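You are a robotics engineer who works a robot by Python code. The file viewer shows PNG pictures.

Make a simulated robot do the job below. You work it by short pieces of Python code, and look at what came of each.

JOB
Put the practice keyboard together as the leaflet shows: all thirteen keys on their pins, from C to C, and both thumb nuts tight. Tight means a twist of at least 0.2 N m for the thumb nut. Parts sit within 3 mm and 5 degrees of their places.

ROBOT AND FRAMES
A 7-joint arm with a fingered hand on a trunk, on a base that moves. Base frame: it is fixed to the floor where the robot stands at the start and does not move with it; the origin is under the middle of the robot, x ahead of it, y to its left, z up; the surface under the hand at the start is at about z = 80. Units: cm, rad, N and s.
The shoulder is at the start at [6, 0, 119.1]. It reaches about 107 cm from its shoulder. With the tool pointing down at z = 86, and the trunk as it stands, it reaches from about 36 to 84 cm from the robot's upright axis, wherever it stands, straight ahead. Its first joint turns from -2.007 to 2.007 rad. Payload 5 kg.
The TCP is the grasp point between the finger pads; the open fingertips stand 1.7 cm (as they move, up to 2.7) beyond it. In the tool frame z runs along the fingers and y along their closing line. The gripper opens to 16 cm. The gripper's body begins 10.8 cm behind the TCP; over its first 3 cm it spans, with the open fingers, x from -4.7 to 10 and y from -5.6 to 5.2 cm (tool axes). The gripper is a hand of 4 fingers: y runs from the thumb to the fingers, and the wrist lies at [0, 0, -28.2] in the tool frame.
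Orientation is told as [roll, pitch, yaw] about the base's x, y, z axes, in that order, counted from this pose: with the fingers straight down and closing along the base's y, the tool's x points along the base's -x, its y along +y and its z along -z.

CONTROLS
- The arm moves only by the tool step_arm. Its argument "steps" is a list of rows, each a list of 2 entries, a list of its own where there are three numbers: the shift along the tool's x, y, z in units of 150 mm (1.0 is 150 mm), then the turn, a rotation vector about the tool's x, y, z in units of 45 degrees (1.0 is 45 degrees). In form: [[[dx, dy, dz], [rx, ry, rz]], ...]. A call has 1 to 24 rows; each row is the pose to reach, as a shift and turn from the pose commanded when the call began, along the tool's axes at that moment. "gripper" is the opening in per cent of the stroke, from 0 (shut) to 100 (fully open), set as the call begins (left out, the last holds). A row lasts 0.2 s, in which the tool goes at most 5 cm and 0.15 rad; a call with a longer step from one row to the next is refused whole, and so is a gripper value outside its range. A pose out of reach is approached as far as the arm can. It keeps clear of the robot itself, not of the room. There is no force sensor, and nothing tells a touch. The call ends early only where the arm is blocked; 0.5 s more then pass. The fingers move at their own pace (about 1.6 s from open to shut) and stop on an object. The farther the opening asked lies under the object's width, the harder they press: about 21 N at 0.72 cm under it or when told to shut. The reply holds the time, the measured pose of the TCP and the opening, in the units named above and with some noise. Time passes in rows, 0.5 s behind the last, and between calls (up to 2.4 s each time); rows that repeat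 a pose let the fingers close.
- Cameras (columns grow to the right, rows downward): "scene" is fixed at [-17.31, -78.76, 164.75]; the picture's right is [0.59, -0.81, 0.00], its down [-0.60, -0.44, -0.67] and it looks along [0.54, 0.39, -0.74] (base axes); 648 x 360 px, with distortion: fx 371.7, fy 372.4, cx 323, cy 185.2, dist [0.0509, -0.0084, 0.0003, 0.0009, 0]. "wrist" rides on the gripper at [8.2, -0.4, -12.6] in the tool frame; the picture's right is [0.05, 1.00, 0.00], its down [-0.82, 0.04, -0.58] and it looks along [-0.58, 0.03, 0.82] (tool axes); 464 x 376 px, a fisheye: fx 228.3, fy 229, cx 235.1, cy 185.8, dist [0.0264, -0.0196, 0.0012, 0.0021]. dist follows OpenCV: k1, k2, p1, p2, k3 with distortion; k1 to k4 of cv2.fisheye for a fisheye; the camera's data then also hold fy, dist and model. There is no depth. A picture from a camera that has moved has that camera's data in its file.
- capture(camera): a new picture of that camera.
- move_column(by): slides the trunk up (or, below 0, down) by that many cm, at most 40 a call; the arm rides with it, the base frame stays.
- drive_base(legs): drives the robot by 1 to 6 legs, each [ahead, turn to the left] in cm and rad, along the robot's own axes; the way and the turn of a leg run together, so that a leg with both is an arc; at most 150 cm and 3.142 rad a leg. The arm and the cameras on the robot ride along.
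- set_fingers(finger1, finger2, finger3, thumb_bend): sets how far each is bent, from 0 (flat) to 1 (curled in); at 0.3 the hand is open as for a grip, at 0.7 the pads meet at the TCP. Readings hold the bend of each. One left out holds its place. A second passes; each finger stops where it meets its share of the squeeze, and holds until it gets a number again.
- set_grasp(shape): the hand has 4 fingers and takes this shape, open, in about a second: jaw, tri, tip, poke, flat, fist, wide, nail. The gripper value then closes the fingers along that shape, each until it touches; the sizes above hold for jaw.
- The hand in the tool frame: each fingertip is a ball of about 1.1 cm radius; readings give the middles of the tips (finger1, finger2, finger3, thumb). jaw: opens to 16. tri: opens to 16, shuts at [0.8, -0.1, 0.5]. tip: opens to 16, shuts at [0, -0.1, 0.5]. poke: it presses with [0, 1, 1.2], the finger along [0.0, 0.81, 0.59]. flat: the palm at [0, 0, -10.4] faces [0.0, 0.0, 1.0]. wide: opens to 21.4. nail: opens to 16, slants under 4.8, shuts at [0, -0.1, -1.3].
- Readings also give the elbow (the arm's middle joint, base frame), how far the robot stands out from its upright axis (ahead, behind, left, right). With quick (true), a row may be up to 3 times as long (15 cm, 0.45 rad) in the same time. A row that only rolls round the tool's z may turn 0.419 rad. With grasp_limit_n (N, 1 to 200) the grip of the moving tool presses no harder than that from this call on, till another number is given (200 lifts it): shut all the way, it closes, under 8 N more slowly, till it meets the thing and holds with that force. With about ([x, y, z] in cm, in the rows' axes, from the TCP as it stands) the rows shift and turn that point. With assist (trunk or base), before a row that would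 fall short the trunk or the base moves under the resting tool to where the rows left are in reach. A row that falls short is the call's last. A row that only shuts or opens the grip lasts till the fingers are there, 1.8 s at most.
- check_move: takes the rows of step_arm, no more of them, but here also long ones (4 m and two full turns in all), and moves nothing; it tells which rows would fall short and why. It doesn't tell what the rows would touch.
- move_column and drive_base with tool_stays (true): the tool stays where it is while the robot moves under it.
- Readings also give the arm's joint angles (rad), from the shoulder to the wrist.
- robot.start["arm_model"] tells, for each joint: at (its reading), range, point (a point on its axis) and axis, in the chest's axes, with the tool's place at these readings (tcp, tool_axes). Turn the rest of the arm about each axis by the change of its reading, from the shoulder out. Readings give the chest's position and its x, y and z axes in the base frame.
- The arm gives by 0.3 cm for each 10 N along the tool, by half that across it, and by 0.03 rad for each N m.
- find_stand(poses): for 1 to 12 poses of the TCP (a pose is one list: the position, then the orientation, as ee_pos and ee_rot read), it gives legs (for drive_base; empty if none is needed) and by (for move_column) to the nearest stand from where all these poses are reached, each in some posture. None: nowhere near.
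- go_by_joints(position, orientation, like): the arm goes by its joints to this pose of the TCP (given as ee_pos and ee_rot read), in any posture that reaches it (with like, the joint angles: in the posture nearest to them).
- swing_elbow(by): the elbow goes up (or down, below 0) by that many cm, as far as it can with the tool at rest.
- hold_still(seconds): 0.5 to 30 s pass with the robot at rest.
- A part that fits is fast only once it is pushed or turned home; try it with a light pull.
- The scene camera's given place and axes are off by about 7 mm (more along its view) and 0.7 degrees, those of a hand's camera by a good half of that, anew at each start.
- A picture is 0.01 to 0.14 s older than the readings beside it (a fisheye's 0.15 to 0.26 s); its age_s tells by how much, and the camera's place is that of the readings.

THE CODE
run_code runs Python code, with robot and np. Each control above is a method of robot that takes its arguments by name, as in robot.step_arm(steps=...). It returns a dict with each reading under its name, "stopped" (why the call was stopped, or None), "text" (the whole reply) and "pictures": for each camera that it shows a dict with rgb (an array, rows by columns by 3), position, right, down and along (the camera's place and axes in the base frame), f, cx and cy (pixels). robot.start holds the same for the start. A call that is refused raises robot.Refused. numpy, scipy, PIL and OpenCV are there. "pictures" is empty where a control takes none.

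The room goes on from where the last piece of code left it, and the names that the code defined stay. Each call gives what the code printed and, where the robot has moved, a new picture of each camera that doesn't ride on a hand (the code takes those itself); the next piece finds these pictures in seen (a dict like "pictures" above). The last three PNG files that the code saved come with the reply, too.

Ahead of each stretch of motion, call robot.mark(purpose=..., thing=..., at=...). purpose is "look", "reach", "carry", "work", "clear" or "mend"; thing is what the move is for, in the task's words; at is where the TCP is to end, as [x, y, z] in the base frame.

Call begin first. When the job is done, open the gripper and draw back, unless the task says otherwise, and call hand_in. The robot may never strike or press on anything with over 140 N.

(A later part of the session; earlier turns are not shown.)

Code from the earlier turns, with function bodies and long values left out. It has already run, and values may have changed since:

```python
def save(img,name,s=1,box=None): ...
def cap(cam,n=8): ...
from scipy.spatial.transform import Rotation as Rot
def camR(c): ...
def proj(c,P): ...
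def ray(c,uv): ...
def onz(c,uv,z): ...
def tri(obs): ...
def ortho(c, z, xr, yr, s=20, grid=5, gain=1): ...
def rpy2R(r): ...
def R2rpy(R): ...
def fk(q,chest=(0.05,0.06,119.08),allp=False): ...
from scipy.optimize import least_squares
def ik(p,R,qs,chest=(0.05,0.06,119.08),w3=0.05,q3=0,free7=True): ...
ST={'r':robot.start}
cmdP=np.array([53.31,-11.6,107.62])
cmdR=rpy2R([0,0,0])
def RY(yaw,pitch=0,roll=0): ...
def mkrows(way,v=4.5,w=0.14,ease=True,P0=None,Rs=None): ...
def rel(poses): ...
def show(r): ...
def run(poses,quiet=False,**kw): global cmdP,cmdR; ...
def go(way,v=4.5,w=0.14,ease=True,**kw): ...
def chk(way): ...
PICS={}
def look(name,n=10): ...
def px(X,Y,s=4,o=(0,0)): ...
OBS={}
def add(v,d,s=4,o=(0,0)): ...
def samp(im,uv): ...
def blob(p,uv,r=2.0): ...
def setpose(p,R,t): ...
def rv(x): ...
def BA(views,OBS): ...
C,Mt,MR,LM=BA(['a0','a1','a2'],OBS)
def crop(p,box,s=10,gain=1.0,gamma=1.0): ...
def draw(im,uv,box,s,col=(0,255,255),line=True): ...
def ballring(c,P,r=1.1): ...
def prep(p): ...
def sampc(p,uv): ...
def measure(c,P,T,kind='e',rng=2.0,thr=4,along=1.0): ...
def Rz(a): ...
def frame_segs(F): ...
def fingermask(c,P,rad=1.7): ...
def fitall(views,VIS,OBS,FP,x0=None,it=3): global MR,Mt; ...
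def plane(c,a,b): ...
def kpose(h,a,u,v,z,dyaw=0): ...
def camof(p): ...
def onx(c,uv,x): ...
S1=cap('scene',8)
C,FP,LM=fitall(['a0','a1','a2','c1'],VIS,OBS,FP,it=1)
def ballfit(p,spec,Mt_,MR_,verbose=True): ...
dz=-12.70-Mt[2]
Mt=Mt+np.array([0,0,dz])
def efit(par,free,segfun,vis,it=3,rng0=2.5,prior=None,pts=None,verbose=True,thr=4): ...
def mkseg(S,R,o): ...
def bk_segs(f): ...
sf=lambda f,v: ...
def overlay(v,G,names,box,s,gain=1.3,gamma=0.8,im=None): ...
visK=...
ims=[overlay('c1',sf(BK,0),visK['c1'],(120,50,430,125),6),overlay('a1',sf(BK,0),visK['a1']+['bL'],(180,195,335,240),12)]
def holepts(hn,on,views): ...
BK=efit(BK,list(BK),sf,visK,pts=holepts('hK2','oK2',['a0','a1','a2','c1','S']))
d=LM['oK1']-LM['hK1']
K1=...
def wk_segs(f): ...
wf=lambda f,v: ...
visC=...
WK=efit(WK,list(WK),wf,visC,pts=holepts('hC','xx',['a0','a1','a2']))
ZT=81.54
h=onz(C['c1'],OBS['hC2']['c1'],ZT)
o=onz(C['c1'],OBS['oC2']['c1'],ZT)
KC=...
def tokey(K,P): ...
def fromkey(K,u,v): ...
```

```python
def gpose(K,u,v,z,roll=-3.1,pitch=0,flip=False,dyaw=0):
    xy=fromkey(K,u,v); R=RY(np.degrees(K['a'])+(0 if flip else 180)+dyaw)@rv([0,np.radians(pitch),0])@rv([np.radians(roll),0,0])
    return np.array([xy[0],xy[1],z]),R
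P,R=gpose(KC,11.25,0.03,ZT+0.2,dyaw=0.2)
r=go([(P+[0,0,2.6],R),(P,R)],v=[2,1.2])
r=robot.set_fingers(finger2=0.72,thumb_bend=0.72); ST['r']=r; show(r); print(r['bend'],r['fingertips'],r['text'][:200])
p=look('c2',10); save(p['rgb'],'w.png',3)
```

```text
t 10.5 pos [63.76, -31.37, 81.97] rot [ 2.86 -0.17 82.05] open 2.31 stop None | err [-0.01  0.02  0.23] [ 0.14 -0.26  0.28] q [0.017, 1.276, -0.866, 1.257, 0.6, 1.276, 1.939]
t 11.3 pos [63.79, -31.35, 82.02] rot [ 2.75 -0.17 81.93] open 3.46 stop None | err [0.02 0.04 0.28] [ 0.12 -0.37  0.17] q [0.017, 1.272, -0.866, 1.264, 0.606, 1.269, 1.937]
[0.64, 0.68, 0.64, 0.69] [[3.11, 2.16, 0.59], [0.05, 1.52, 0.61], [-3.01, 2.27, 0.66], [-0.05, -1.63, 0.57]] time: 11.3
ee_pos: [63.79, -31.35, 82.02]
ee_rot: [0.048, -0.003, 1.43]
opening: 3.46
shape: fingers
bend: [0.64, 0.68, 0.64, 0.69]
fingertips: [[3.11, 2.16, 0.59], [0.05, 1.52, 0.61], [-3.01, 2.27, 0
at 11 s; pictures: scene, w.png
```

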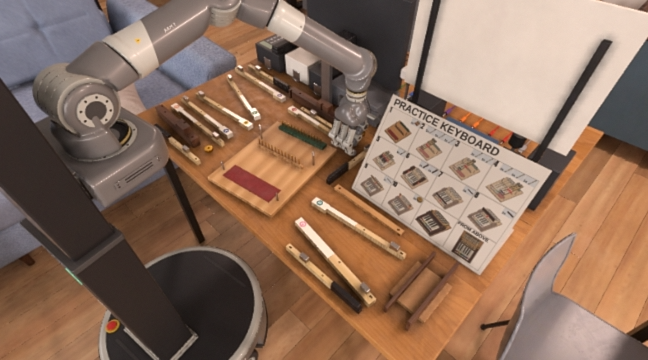

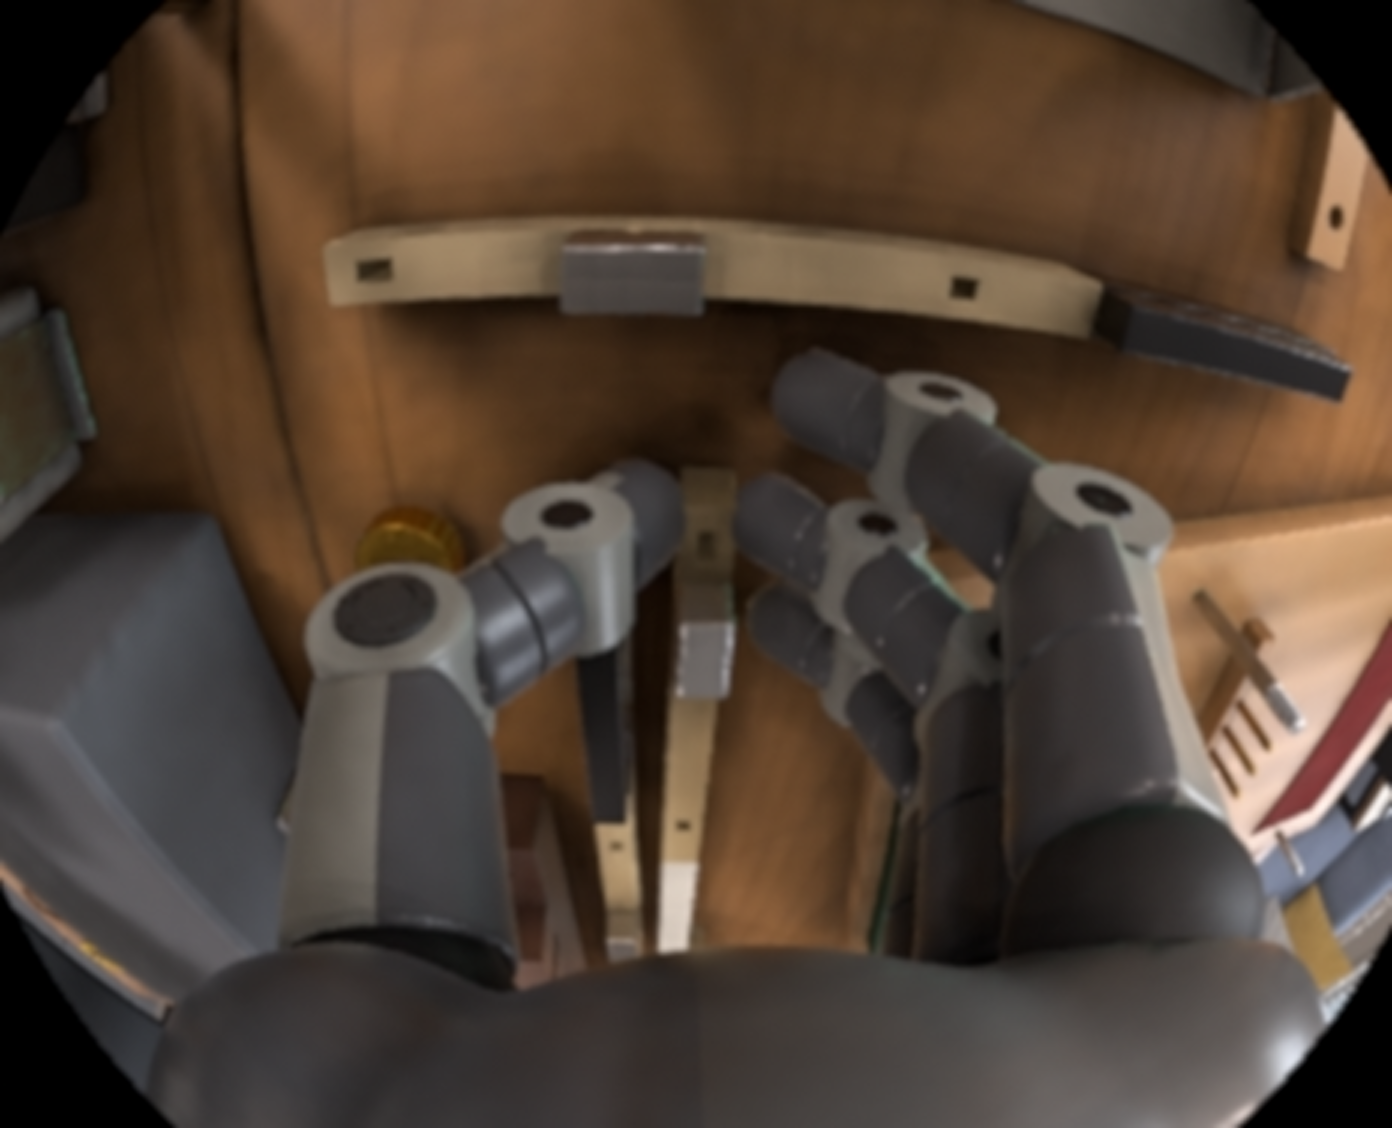

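```python
def locate(v,segs,pts=(),it=3,rng0=3.0,sig=(0.12,0.12,0.12,0.004,0.004,0.01),verbose=True,thr=4):
    """segs: list of (name,P,T,kind); pts: list of (P,uv,sigma). refines the tool pose of view v"""
    p=PICS[v]; prep(p); c0=camof(p); t0,Rr=c0['tP'],c0['tR']
    def cam(x):
        R=rv(x[3:])@Rr; t=t0+x[:3]; c=setpose(p,R@MR,t+R@Mt); c['tP']=t; c['tR']=R; return c
    x=np.zeros(6)
    if len(pts):
        PP=np.array([a for a,b,s in pts]); UU=np.array([b for a,b,s in pts]); SS=np.array([s for a,b,s in pts])[:,None]
        fp=lambda x:((proj(cam(x),PP)-UU)/SS).ravel()
        x=least_squares(lambda x:np.r_[fp(x),x/np.array(sig)],x,loss='soft_l1').x
    else: fp=lambda x:np.zeros(0)
    for k in range(it):
        c=cam(x); L=[]
        for n,P,T,kd in segs:
            uv,nr,ok,off,st=measure(c,P,T,kd,rng=rng0 if k==0 else (1.6 if k<it-1 else 1.1),thr=thr if kd in 'e+-' else 2,along=0.7); L.append((P,uv,nr,ok&fingermask(c,P)))
        P,uv,nr,ok=[np.concatenate(a) for a in zip(*L)]
        s=least_squares(lambda x:np.r_[(((proj(cam(x),P)-uv)*nr).sum(1))[ok]/0.35,fp(x),x/np.array(sig)],x,loss='soft_l1',x_scale='jac'); x=s.x
    c=cam(x); C[v]=c; sd=np.sqrt(np.diag(np.linalg.inv(s.jac.T@s.jac)))
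    if verbose:
        e=((proj(c,P)-uv)*nr).sum(1); j=0; t=''
        for n,Pn,T,kd in segs:
            ee=e[j:j+len(Pn)][ok[j:j+len(Pn)]]; j+=len(Pn); t+=' %s %.2f/%.2f(%d)'%(n,ee.mean(),ee.std(),len(ee)) if len(ee) else ' %s -'%n
        print(t)
        if len(pts): print('pts',np.round(proj(c,PP)-UU,2).tolist())
    print(v,'true-cmd',np.round(c['tP']-p['cP'],3),np.round(np.degrees(Rot.from_matrix(c['tR']@p['cR'].T).as_rotvec()),2),'true-read',np.round(x[:3],3),np.round(np.degrees(x[3:]),2),'sd',np.round(sd[:3],3),np.round(np.degrees(sd[3:]),2))
    return c
def SG(G,names): return [(n,)+G[n] for n in names]
c=locate('c2',SG(sf(BK,0),['tL','lL','l0','l1','end']),[(LM['hK2'],px(964,287,3),0.25),(LM['oK2'],px(374,269,3),0.25),(LM['hK1'],blob(PICS['c2'],px(616,846,3)),0.25),(LM['hR1'],px(1336,217,3),0.4)])
print(c['tP'])
for nm,uv in (('hole',blob(PICS['c2'],px(683,825,3))),('slot',px(706,542,3))): print(nm,tokey(KC,onz(c,uv,ZT)))
ct=setpose(PICS['c2'],MR,Mt); box=np.array([170,110,320,250]); im=crop(PICS['c2'],box,10,1.5,0.8)
for t,r_ in zip(PICS['c2']['tips'],(1.1,1.1,1.1,1.3)): draw(im,ballring(ct,t,r_),box,10)
save(im,'t.png')
```

```text
tL 0.05/0.14(13) lL -0.05/0.13(4) l0 -0.10/0.00(1) l1 0.56/0.00(1) end 0.07/0.06(3)
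pts [[0.06, 0.09], [0.16, 0.04], [0.06, -0.06], [-0.29, 0.13]]
c2 true-cmd [ 0.14  -0.071  0.173] [-0.   -0.44  0.03] true-read [ 0.103 -0.034 -0.113] [-0.12 -0.07 -0.14] sd [0.01  0.007 0.018] [0.1  0.13 0.05]
[ 63.91407036 -31.463477    81.91274364]
hole [-0.97652006  0.10636797]
slot [1.08215379e+01 4.72150850e-04]
at 11 s; pictures: t.png
```

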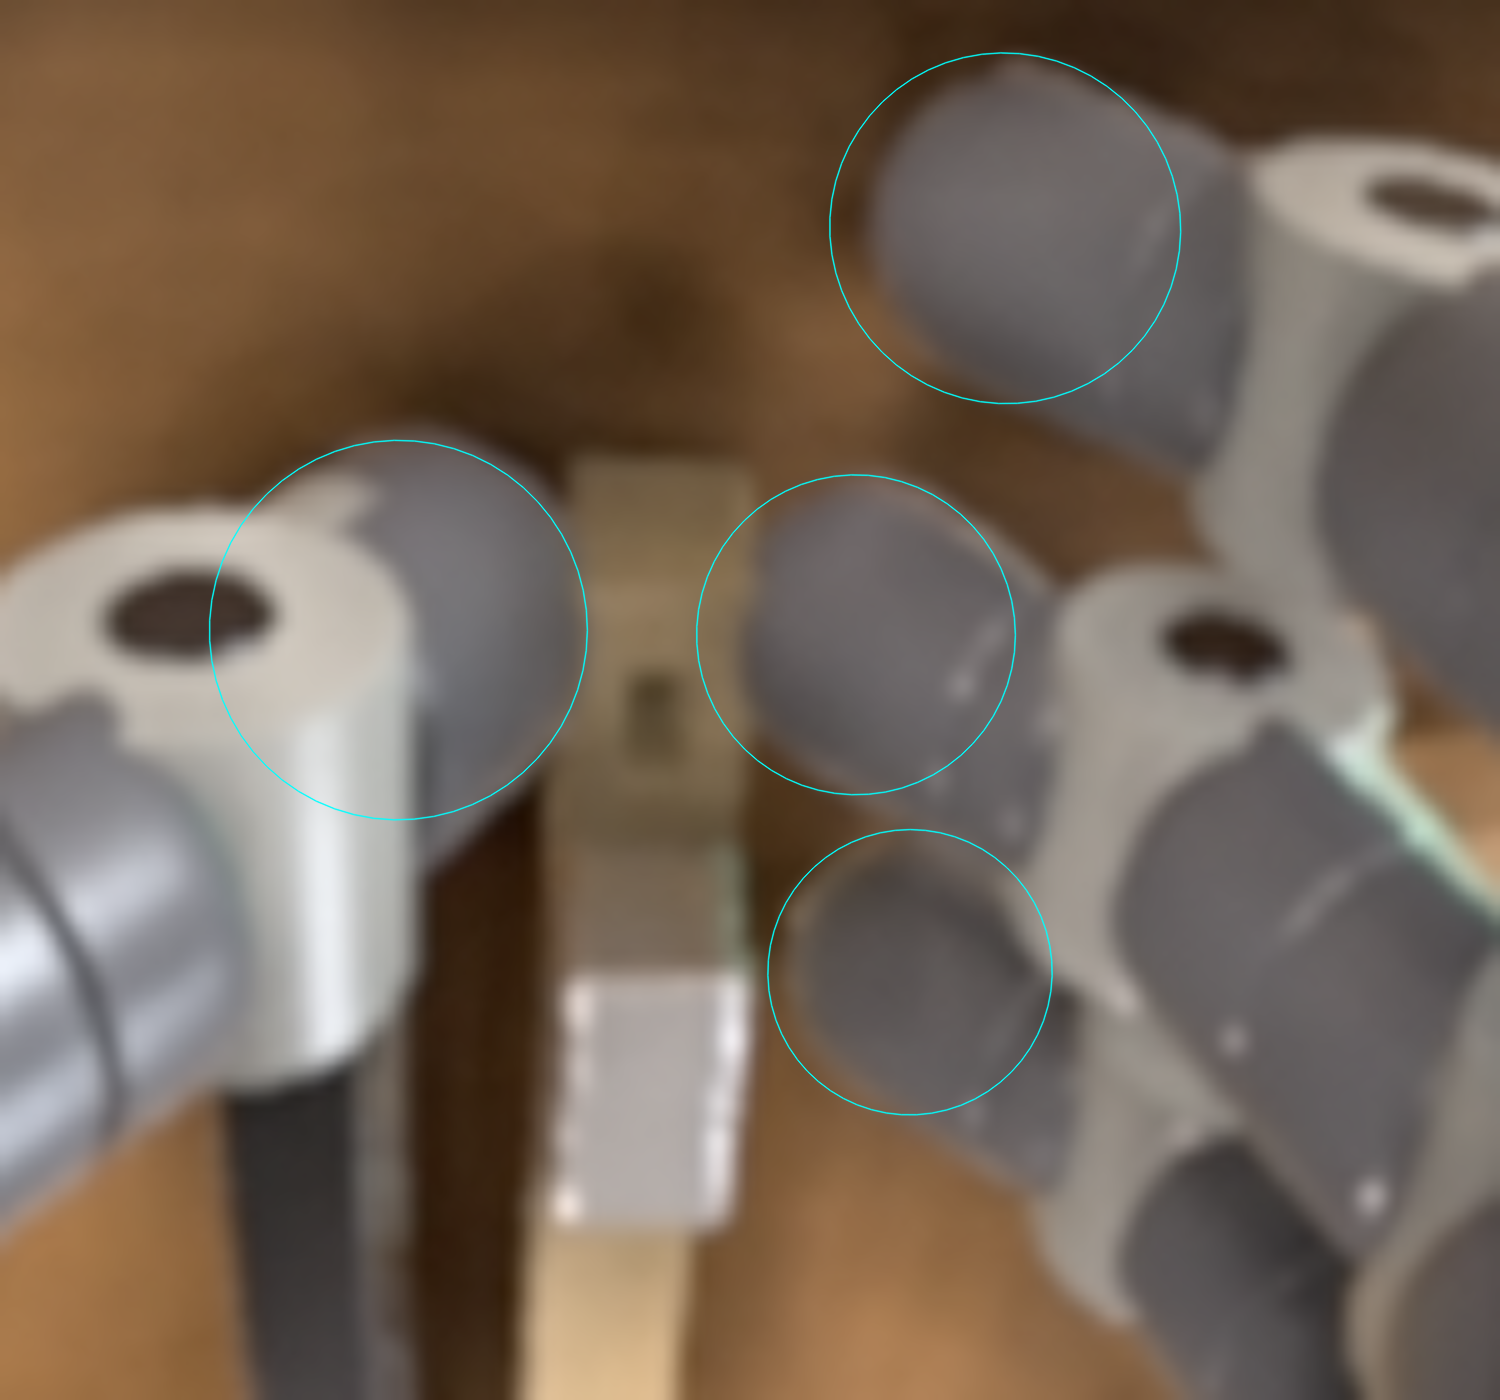

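```python
S2=cap('scene',8)
def sview(p,name):
    c=setpose(p,camR(C['S']),C['S']['position']); PICS[name]=p; prep(p); c['_sf']=p['_sf']; C[name]=c; return c
sview(S1,'S1'); sview(S2,'S2')
save(np.vstack([ortho(C[v],ZT,(58,76),(-38,6),30,grid=2) for v in ('S','S1','S2')]),'s.png')
save(ortho(C['c2'],ZT,(56,76),(-42,-4),40,grid=2,gain=1.4),'o.png')
```

```text
at 11 s; pictures: s.png, o.png
```

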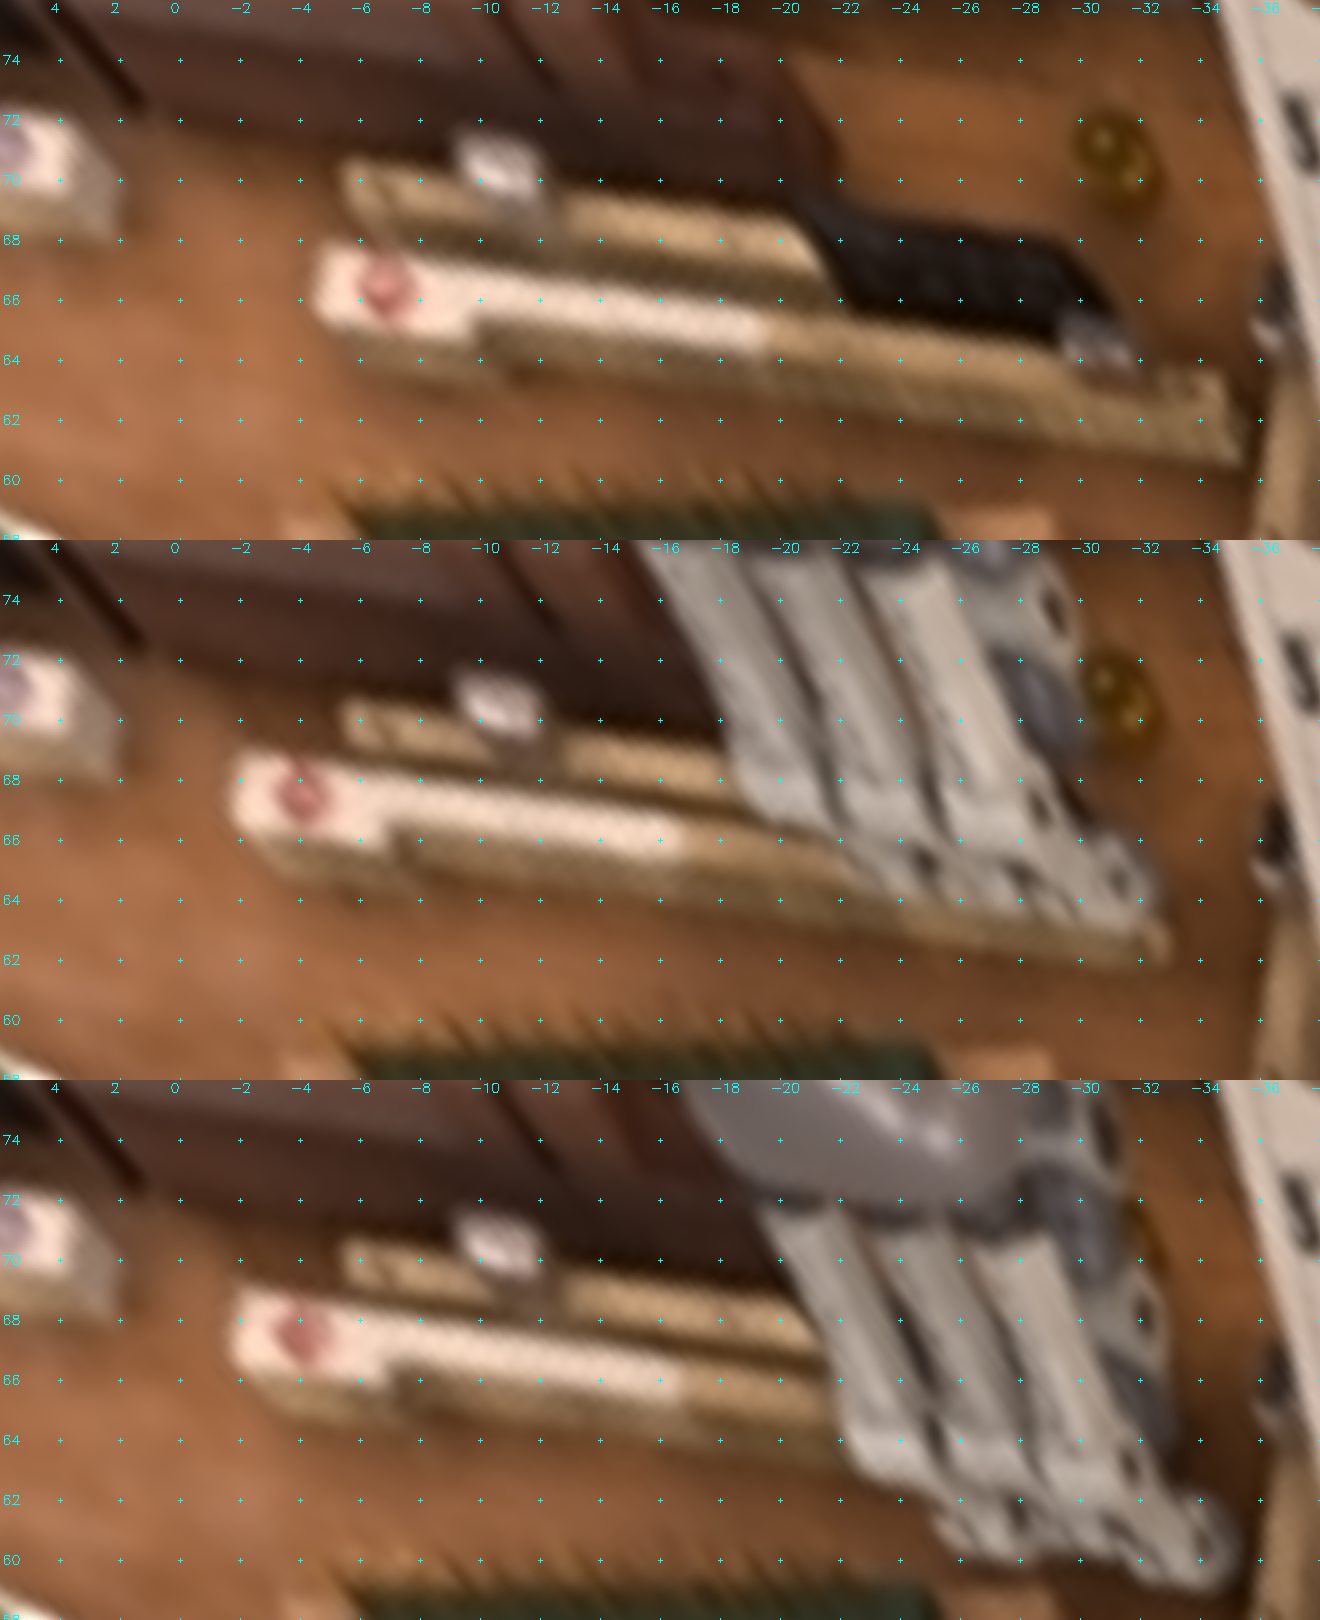

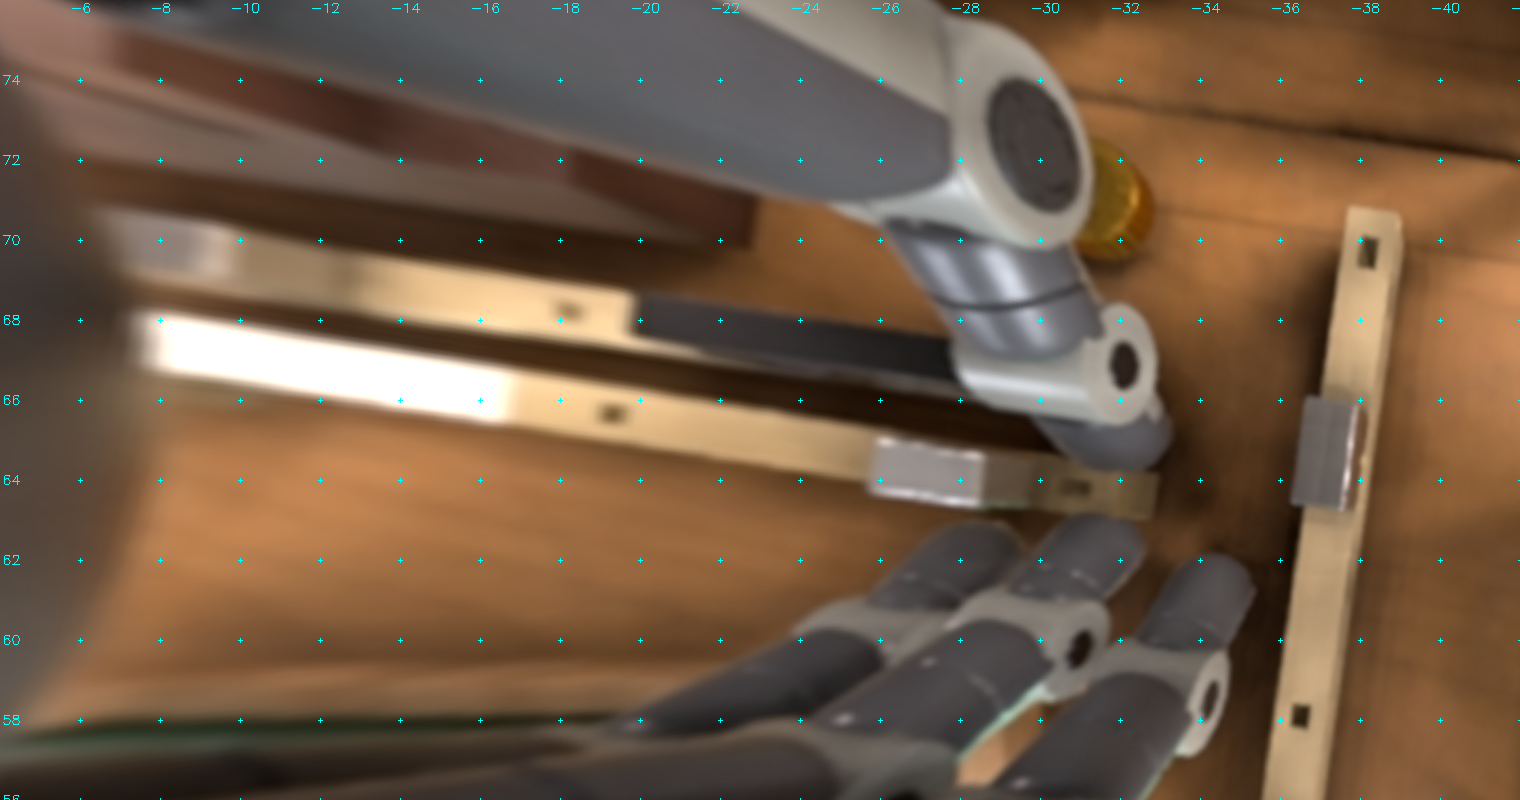

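```python
robot.mark(purpose='carry',thing='key C (low), out of the narrow lane',at=[64.8,-8.5,82.0])
r=go([(cmdP+np.array([-0.15,0,1.5]),None),(cmdP+np.array([-0.5,0.3,3.9]),None)],v=1.3)
print(r['bend'],r['fingertips'])
p=look('c3',10); save(p['rgb'],'w.png',3)
S3=cap('scene',4); sview(S3,'S3'); save(crop(S3,(270,70,390,170),10),'s.png')
```

```text
t 12.7 pos [62.99, -30.99, 85.8] rot [ 3.09  0.   81.88] open 3.48 stop None | err [-0.28  0.1   0.16] [-0.   -0.01  0.11] q [-0.01, 1.203, -0.888, 1.312, 0.559, 1.307, 1.923]
[0.64, 0.68, 0.64, 0.69] [[3.11, 2.16, 0.59], [-0.08, 1.47, 0.56], [-3.01, 2.27, 0.66], [-0.05, -1.63, 0.57]]
at 13 s; pictures: scene, w.png, s.png
```

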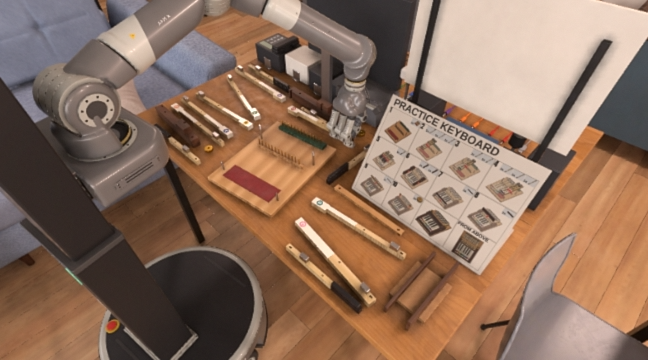

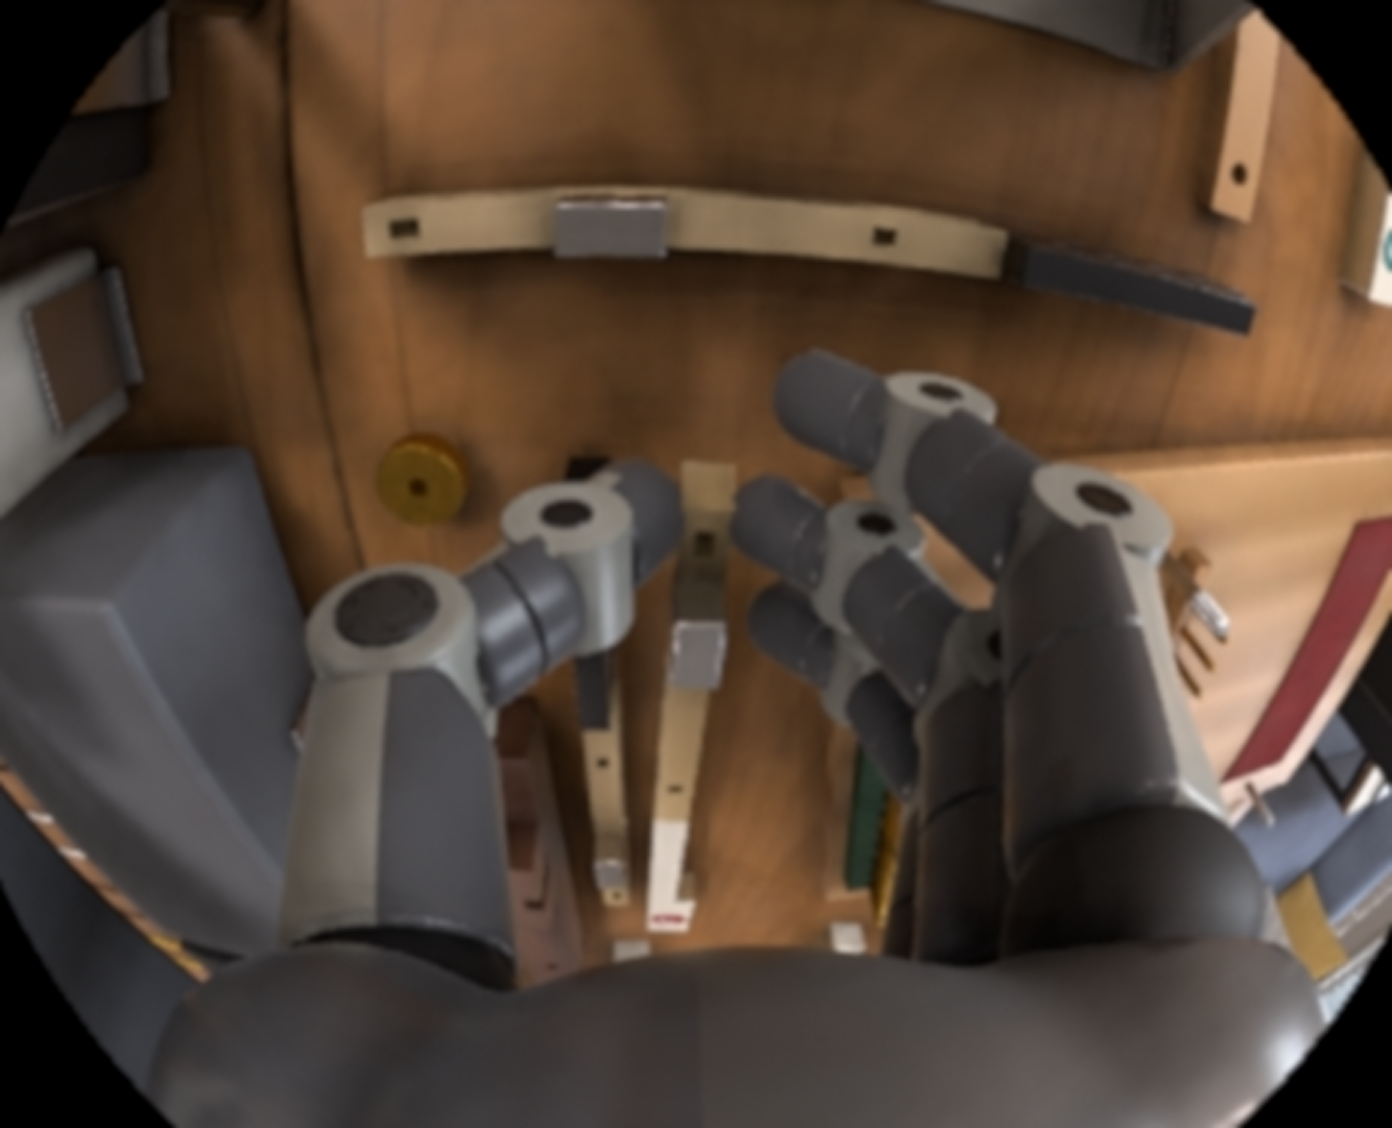

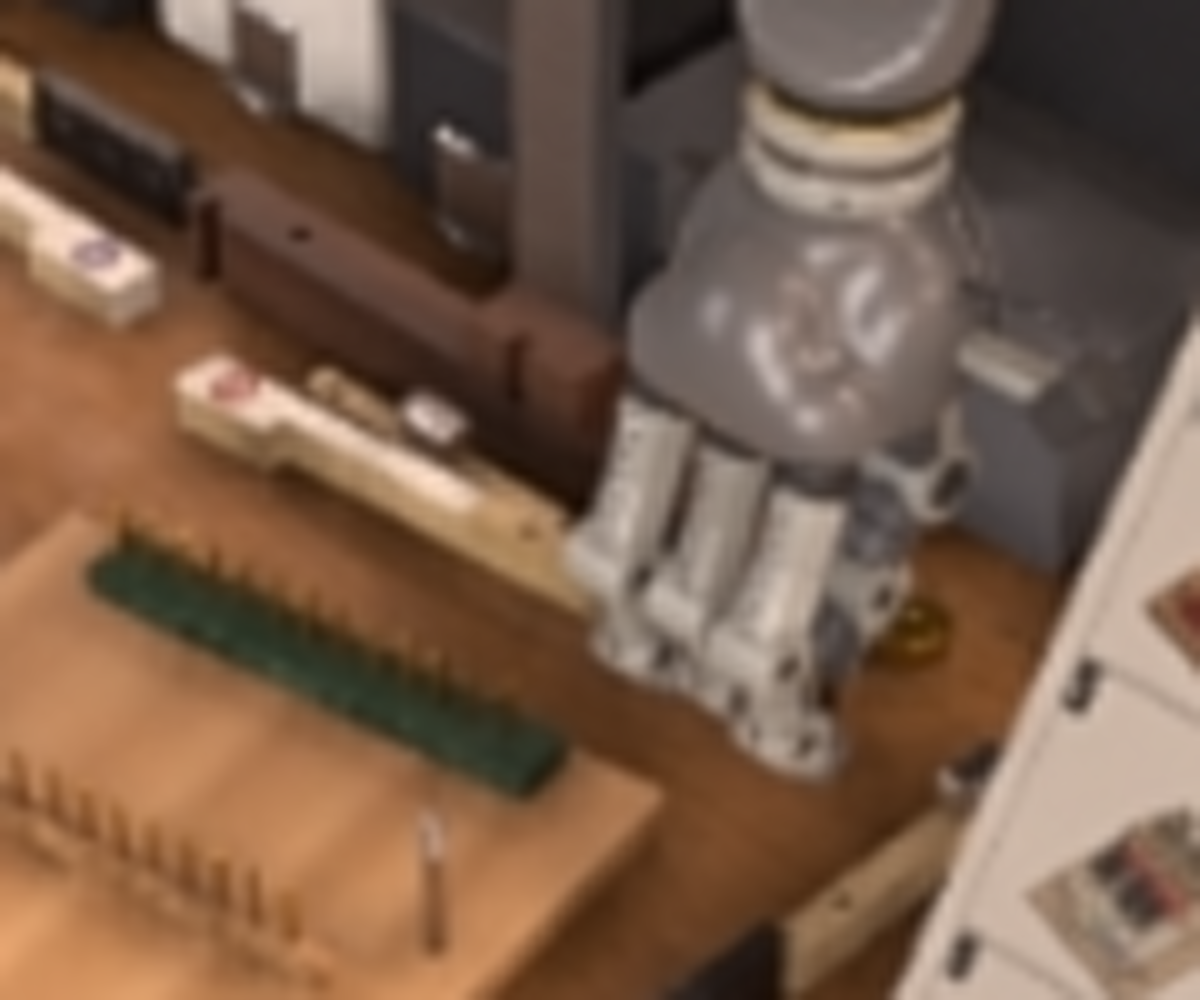

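```python
c=locate('c3',SG(sf(BK,0),['tL','lL','l0','l1','end']),[(LM['hK2'],px(885,236,3),0.25),(LM['oK2'],px(403,228,3),0.25),(LM['hK1'],blob(PICS['c3'],px(602,763,3)),0.25),(LM['oK1'],blob(PICS['c3'],px(616,895,3)),0.3),(LM['hR1'],px(1239,174,3),0.4),(LM['hN1'],px(418,487,3),0.4)])
def key3(f): 
    R=Rz(f['a'])@rv([0,f.get('p',0),0])@rv([f.get('r',0),0,0]); return R,np.array([f['x'],f['y'],f['z']])
wf=lambda f,v: mkseg(wk_segs(f),*key3(f))
K=dict(KC); K.update(x=65.3,y=-19.1,z=ZT+2.3,a=np.radians(-99.1),p=-0.13,r=0)
def kp(f,P): R,o=key3(f); return np.asarray(P,float)@R.T+o
uvh=blob(PICS['c3'],px(675,789,3))
def ptsf(f): return np.r_[(proj(C['c3'],kp(f,[0,0,0]))-uvh)/0.2,(proj(C['c3'],kp(f,[11.71,0,0]))-px(704,543,3))/0.3,(kp(f,[-17.47,0,-1.8])[2]-(ZT-1.8))/0.03]
K=efit(K,['x','y','z','a','p'],wf,{'c3':['tL','tR','wL','wR','hL','hR','F','wB']},pts=ptsf)
print('front',kp(K,[-17.47,0,-1.8]),'pinch',kp(K,[12.2,0,-0.4]),np.degrees(K['a']))
def sim(path):
    Fp=kp(K,[-17.47,0,-1.8])[:2]; B=kp(K,[12.2,0,-0.4])[:2]; L=np.linalg.norm(Fp-B); out=[]
    for q in path:
        for b in np.linspace(B,q,30)[1:]:
            d=(Fp-b)/np.linalg.norm(Fp-b); Fp=b+d*L
        B=np.array(q); n=np.array([d[1],-d[0]]); out.append(np.degrees(np.arctan2(d[0],d[1])))
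        print(q,'front',np.round(Fp,2),'left',np.round(Fp+0.65*n,2),'right',np.round(Fp-1.65*n,2),'ang',round(out[-1],1))
    return out
sim([(65.0,-30),(65.2,-26),(65.2,-22),(65.1,-15),(64.7,-8.5)])
```

```text
tL 0.02/0.15(13) lL -0.05/0.16(4) l0 - l1 - end 0.14/0.02(3)
pts [[-0.11, 0.19], [0.34, -0.2], [0.09, -0.14], [-0.13, 0.17], [-0.05, -0.06], [0.08, 0.24]]
c3 true-cmd [ 0.047  0.039 -0.105] [ 0.05 -0.17 -0.02] true-read [ 0.206 -0.071 -0.201] [ 0.05 -0.16 -0.14] sd [0.024 0.01  0.024] [0.11 0.18 0.06]
c3  tL 0.03/0.21(12) tR -0.03/0.13(11) wL 0.16/0.08(10) wR -0.20/0.12(10) hL -0.04/0.14(5) hR 0.09/0.10(5) F 0.07/0.01(4) wB 0.01/0.09(3)
{'x': (65.323, 0.009), 'y': (-18.843, 0.073), 'z': (83.512, 0.061), 'a': (-1.749, 0.001), 'p': (-0.112, 0.003)}
front [68.36514439 -1.95638131 79.76433206] pinch [ 63.16550158 -30.81764118  84.48241365] -100.2128497018072
(65.0, -30) front [68.53 -0.89] left [69.17 -0.96] right [66.89 -0.69] ang 6.9
(65.2, -26) front [69.03  3.08] left [69.67  2.99] right [67.39  3.29] ang 7.5
(65.2, -22) front [69.58  7.  ] left [70.22  6.9 ] right [67.95  7.24] ang 8.6
(65.1, -15) front [70.76 13.77] left [71.4  13.65] right [69.14 14.09] ang 11.1
(64.7, -8.5) front [72.15 19.86] left [72.78 19.7 ] right [70.56 20.28] ang 14.7
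at 13 s; pictures: none, as the robot has not moved
```

```python
def Rk(yaw,roll=0,pitch=0): return RY(yaw)@rv([0,np.radians(pitch),0])@rv([np.radians(roll),0,0])
r=go([((65.2,-30.3,86.0),Rk(89,-3.1)),((65.3,-27.0,86.0),Rk(90.5,-3.1))],v=1.2)
print(r['bend'],r['fingertips'])
p=look('c4',10); save(p['rgb'],'w.png',3)
S4=cap('scene',4); sview(S4,'S4'); save(ortho(C['S4'],ZT,(54,78),(-38,22),28,grid=2),'s.png')
```

```text
t 14.2 pos [65.3, -27.04, 85.96] rot [ 2.98  0.23 90.3 ] open 3.48 stop None | err [ 0.   -0.04 -0.04] [-0.23 -0.12 -0.2 ] q [-0.07, 1.189, -0.864, 1.309, 0.527, 1.29, 1.871]
[0.64, 0.68, 0.64, 0.69] [[3.11, 2.16, 0.59], [-0.08, 1.47, 0.56], [-3.01, 2.27, 0.66], [-0.05, -1.63, 0.57]]
at 14 s; pictures: scene, w.png, s.png
```

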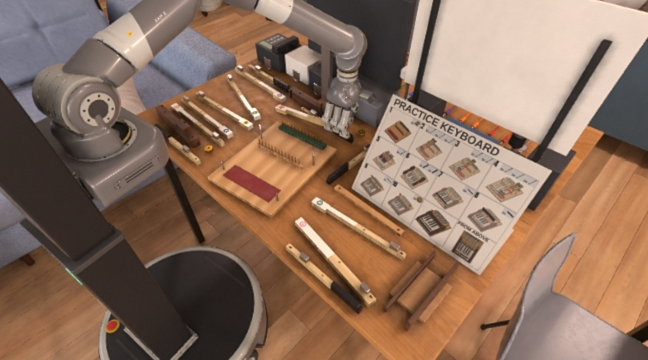

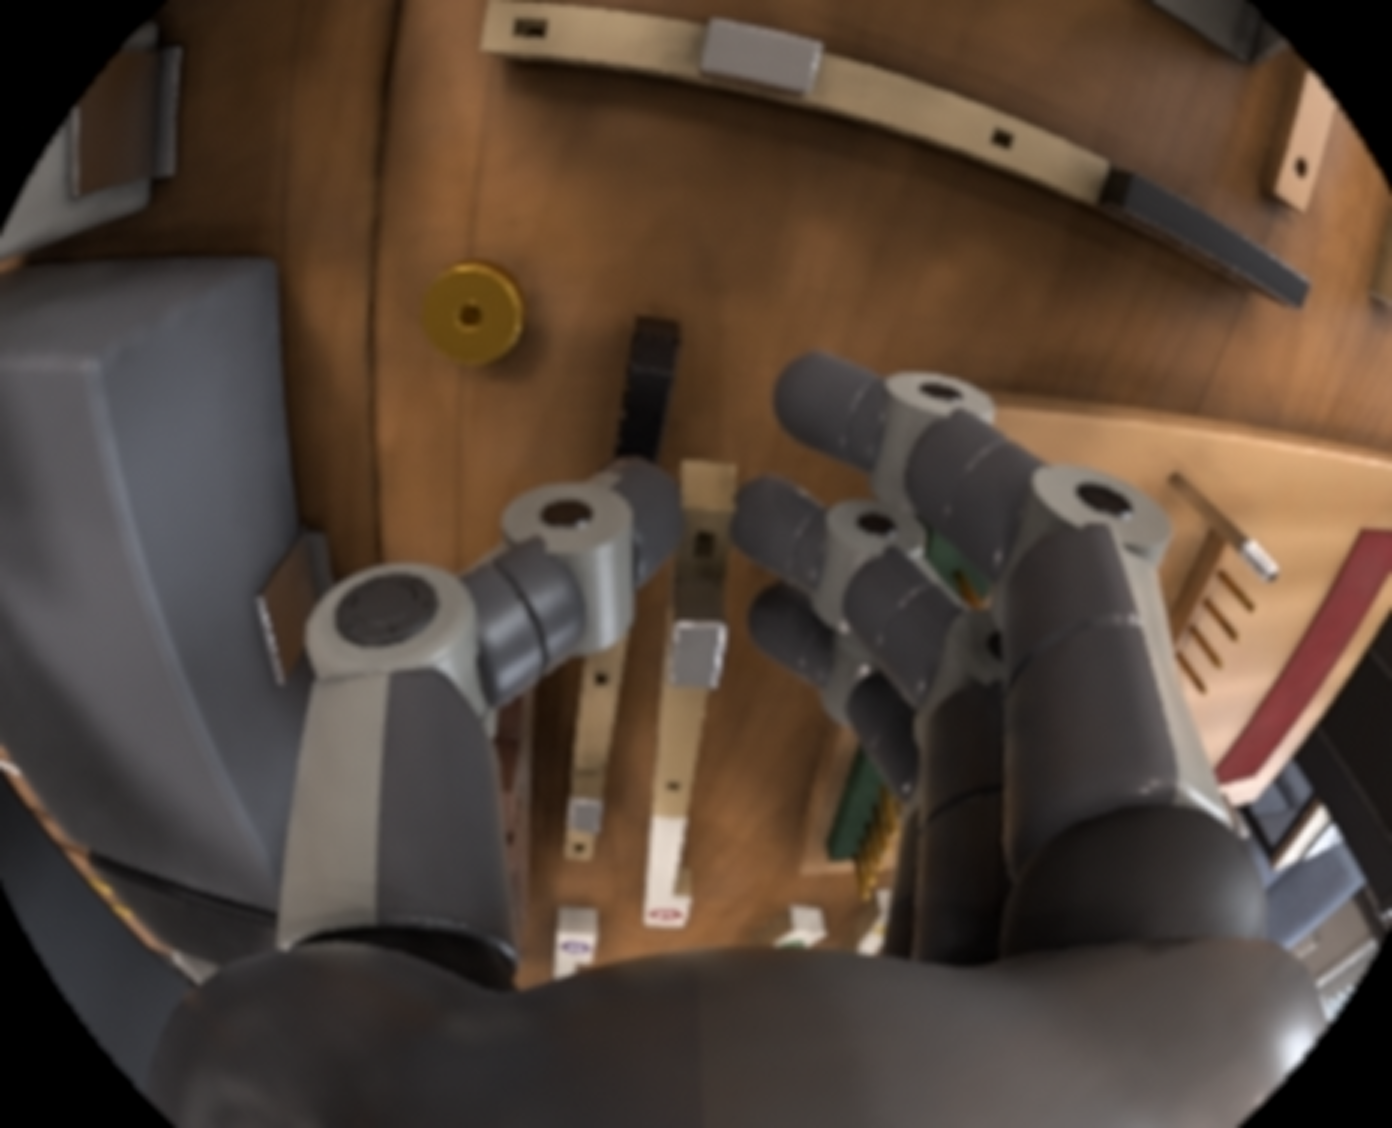

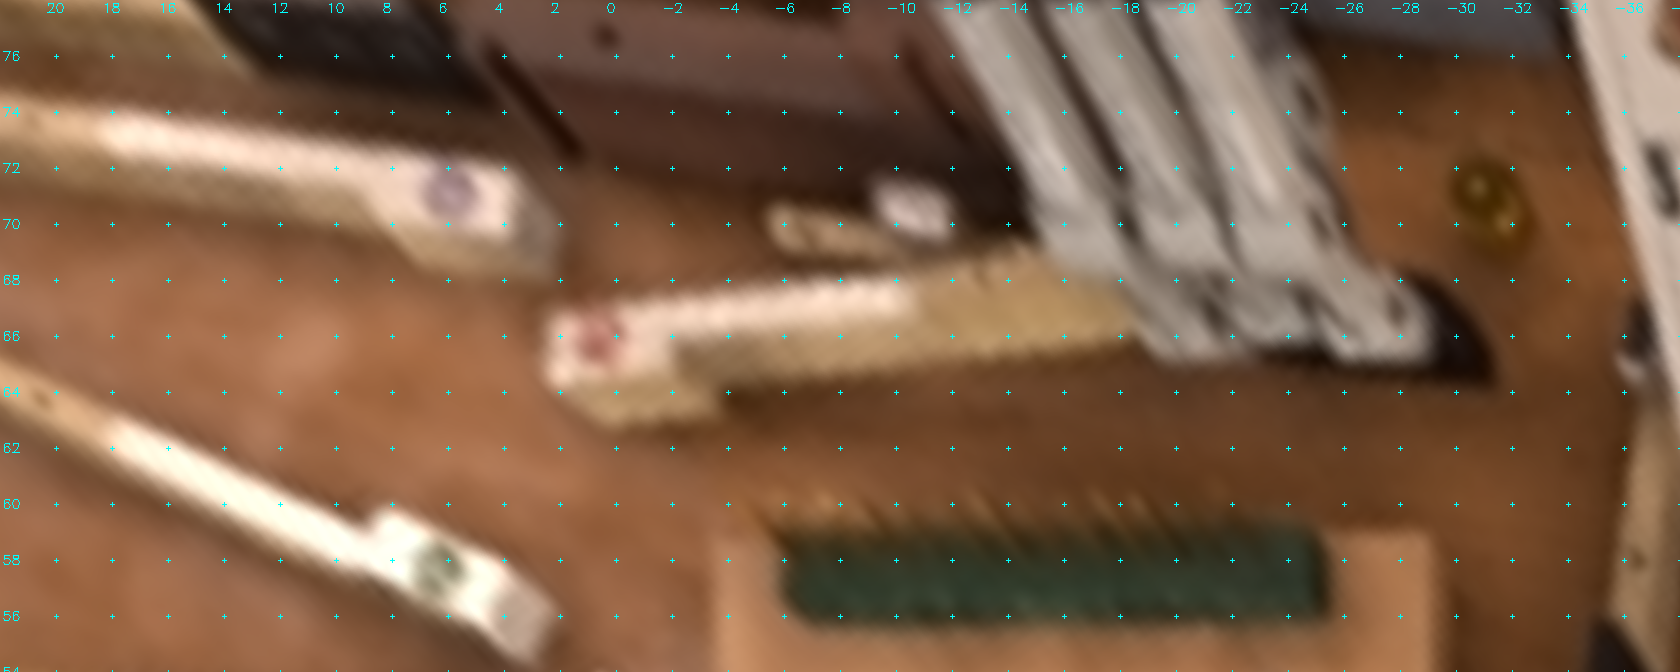

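```python
r=go([((65.0,-16,86.0),Rk(87.5,-3.1)),((64.7,-8.8,85.4),Rk(85,-3.1)),((64.6,-8.3,83.6),Rk(85,-3.1)),((64.6,-8.3,81.95),Rk(85,-3.1))],v=[3,3,1.5,1.0])
print(r['bend'],r['fingertips'])
p=look('c5',10); save(p['rgb'],'w.png',3)
S5=cap('scene',4); sview(S5,'S5'); save(ortho(C['S5'],ZT,(54,78),(-30,34),28,grid=2),'s.png')
```

```text
t 16.5 pos [64.39, -8.11, 82.08] rot [ 3.320e+00 -6.000e-02  8.531e+01] open 3.47 stop None | err [-0.21  0.19  0.13] [0.08 0.22 0.31] q [-0.433, 1.173, -0.866, 1.546, 0.691, 1.157, 2.14]
[0.64, 0.68, 0.64, 0.69] [[3.11, 2.16, 0.59], [-0.08, 1.47, 0.56], [-3.01, 2.27, 0.66], [-0.05, -1.63, 0.57]]
at 17 s; pictures: scene, w.png, s.png
```

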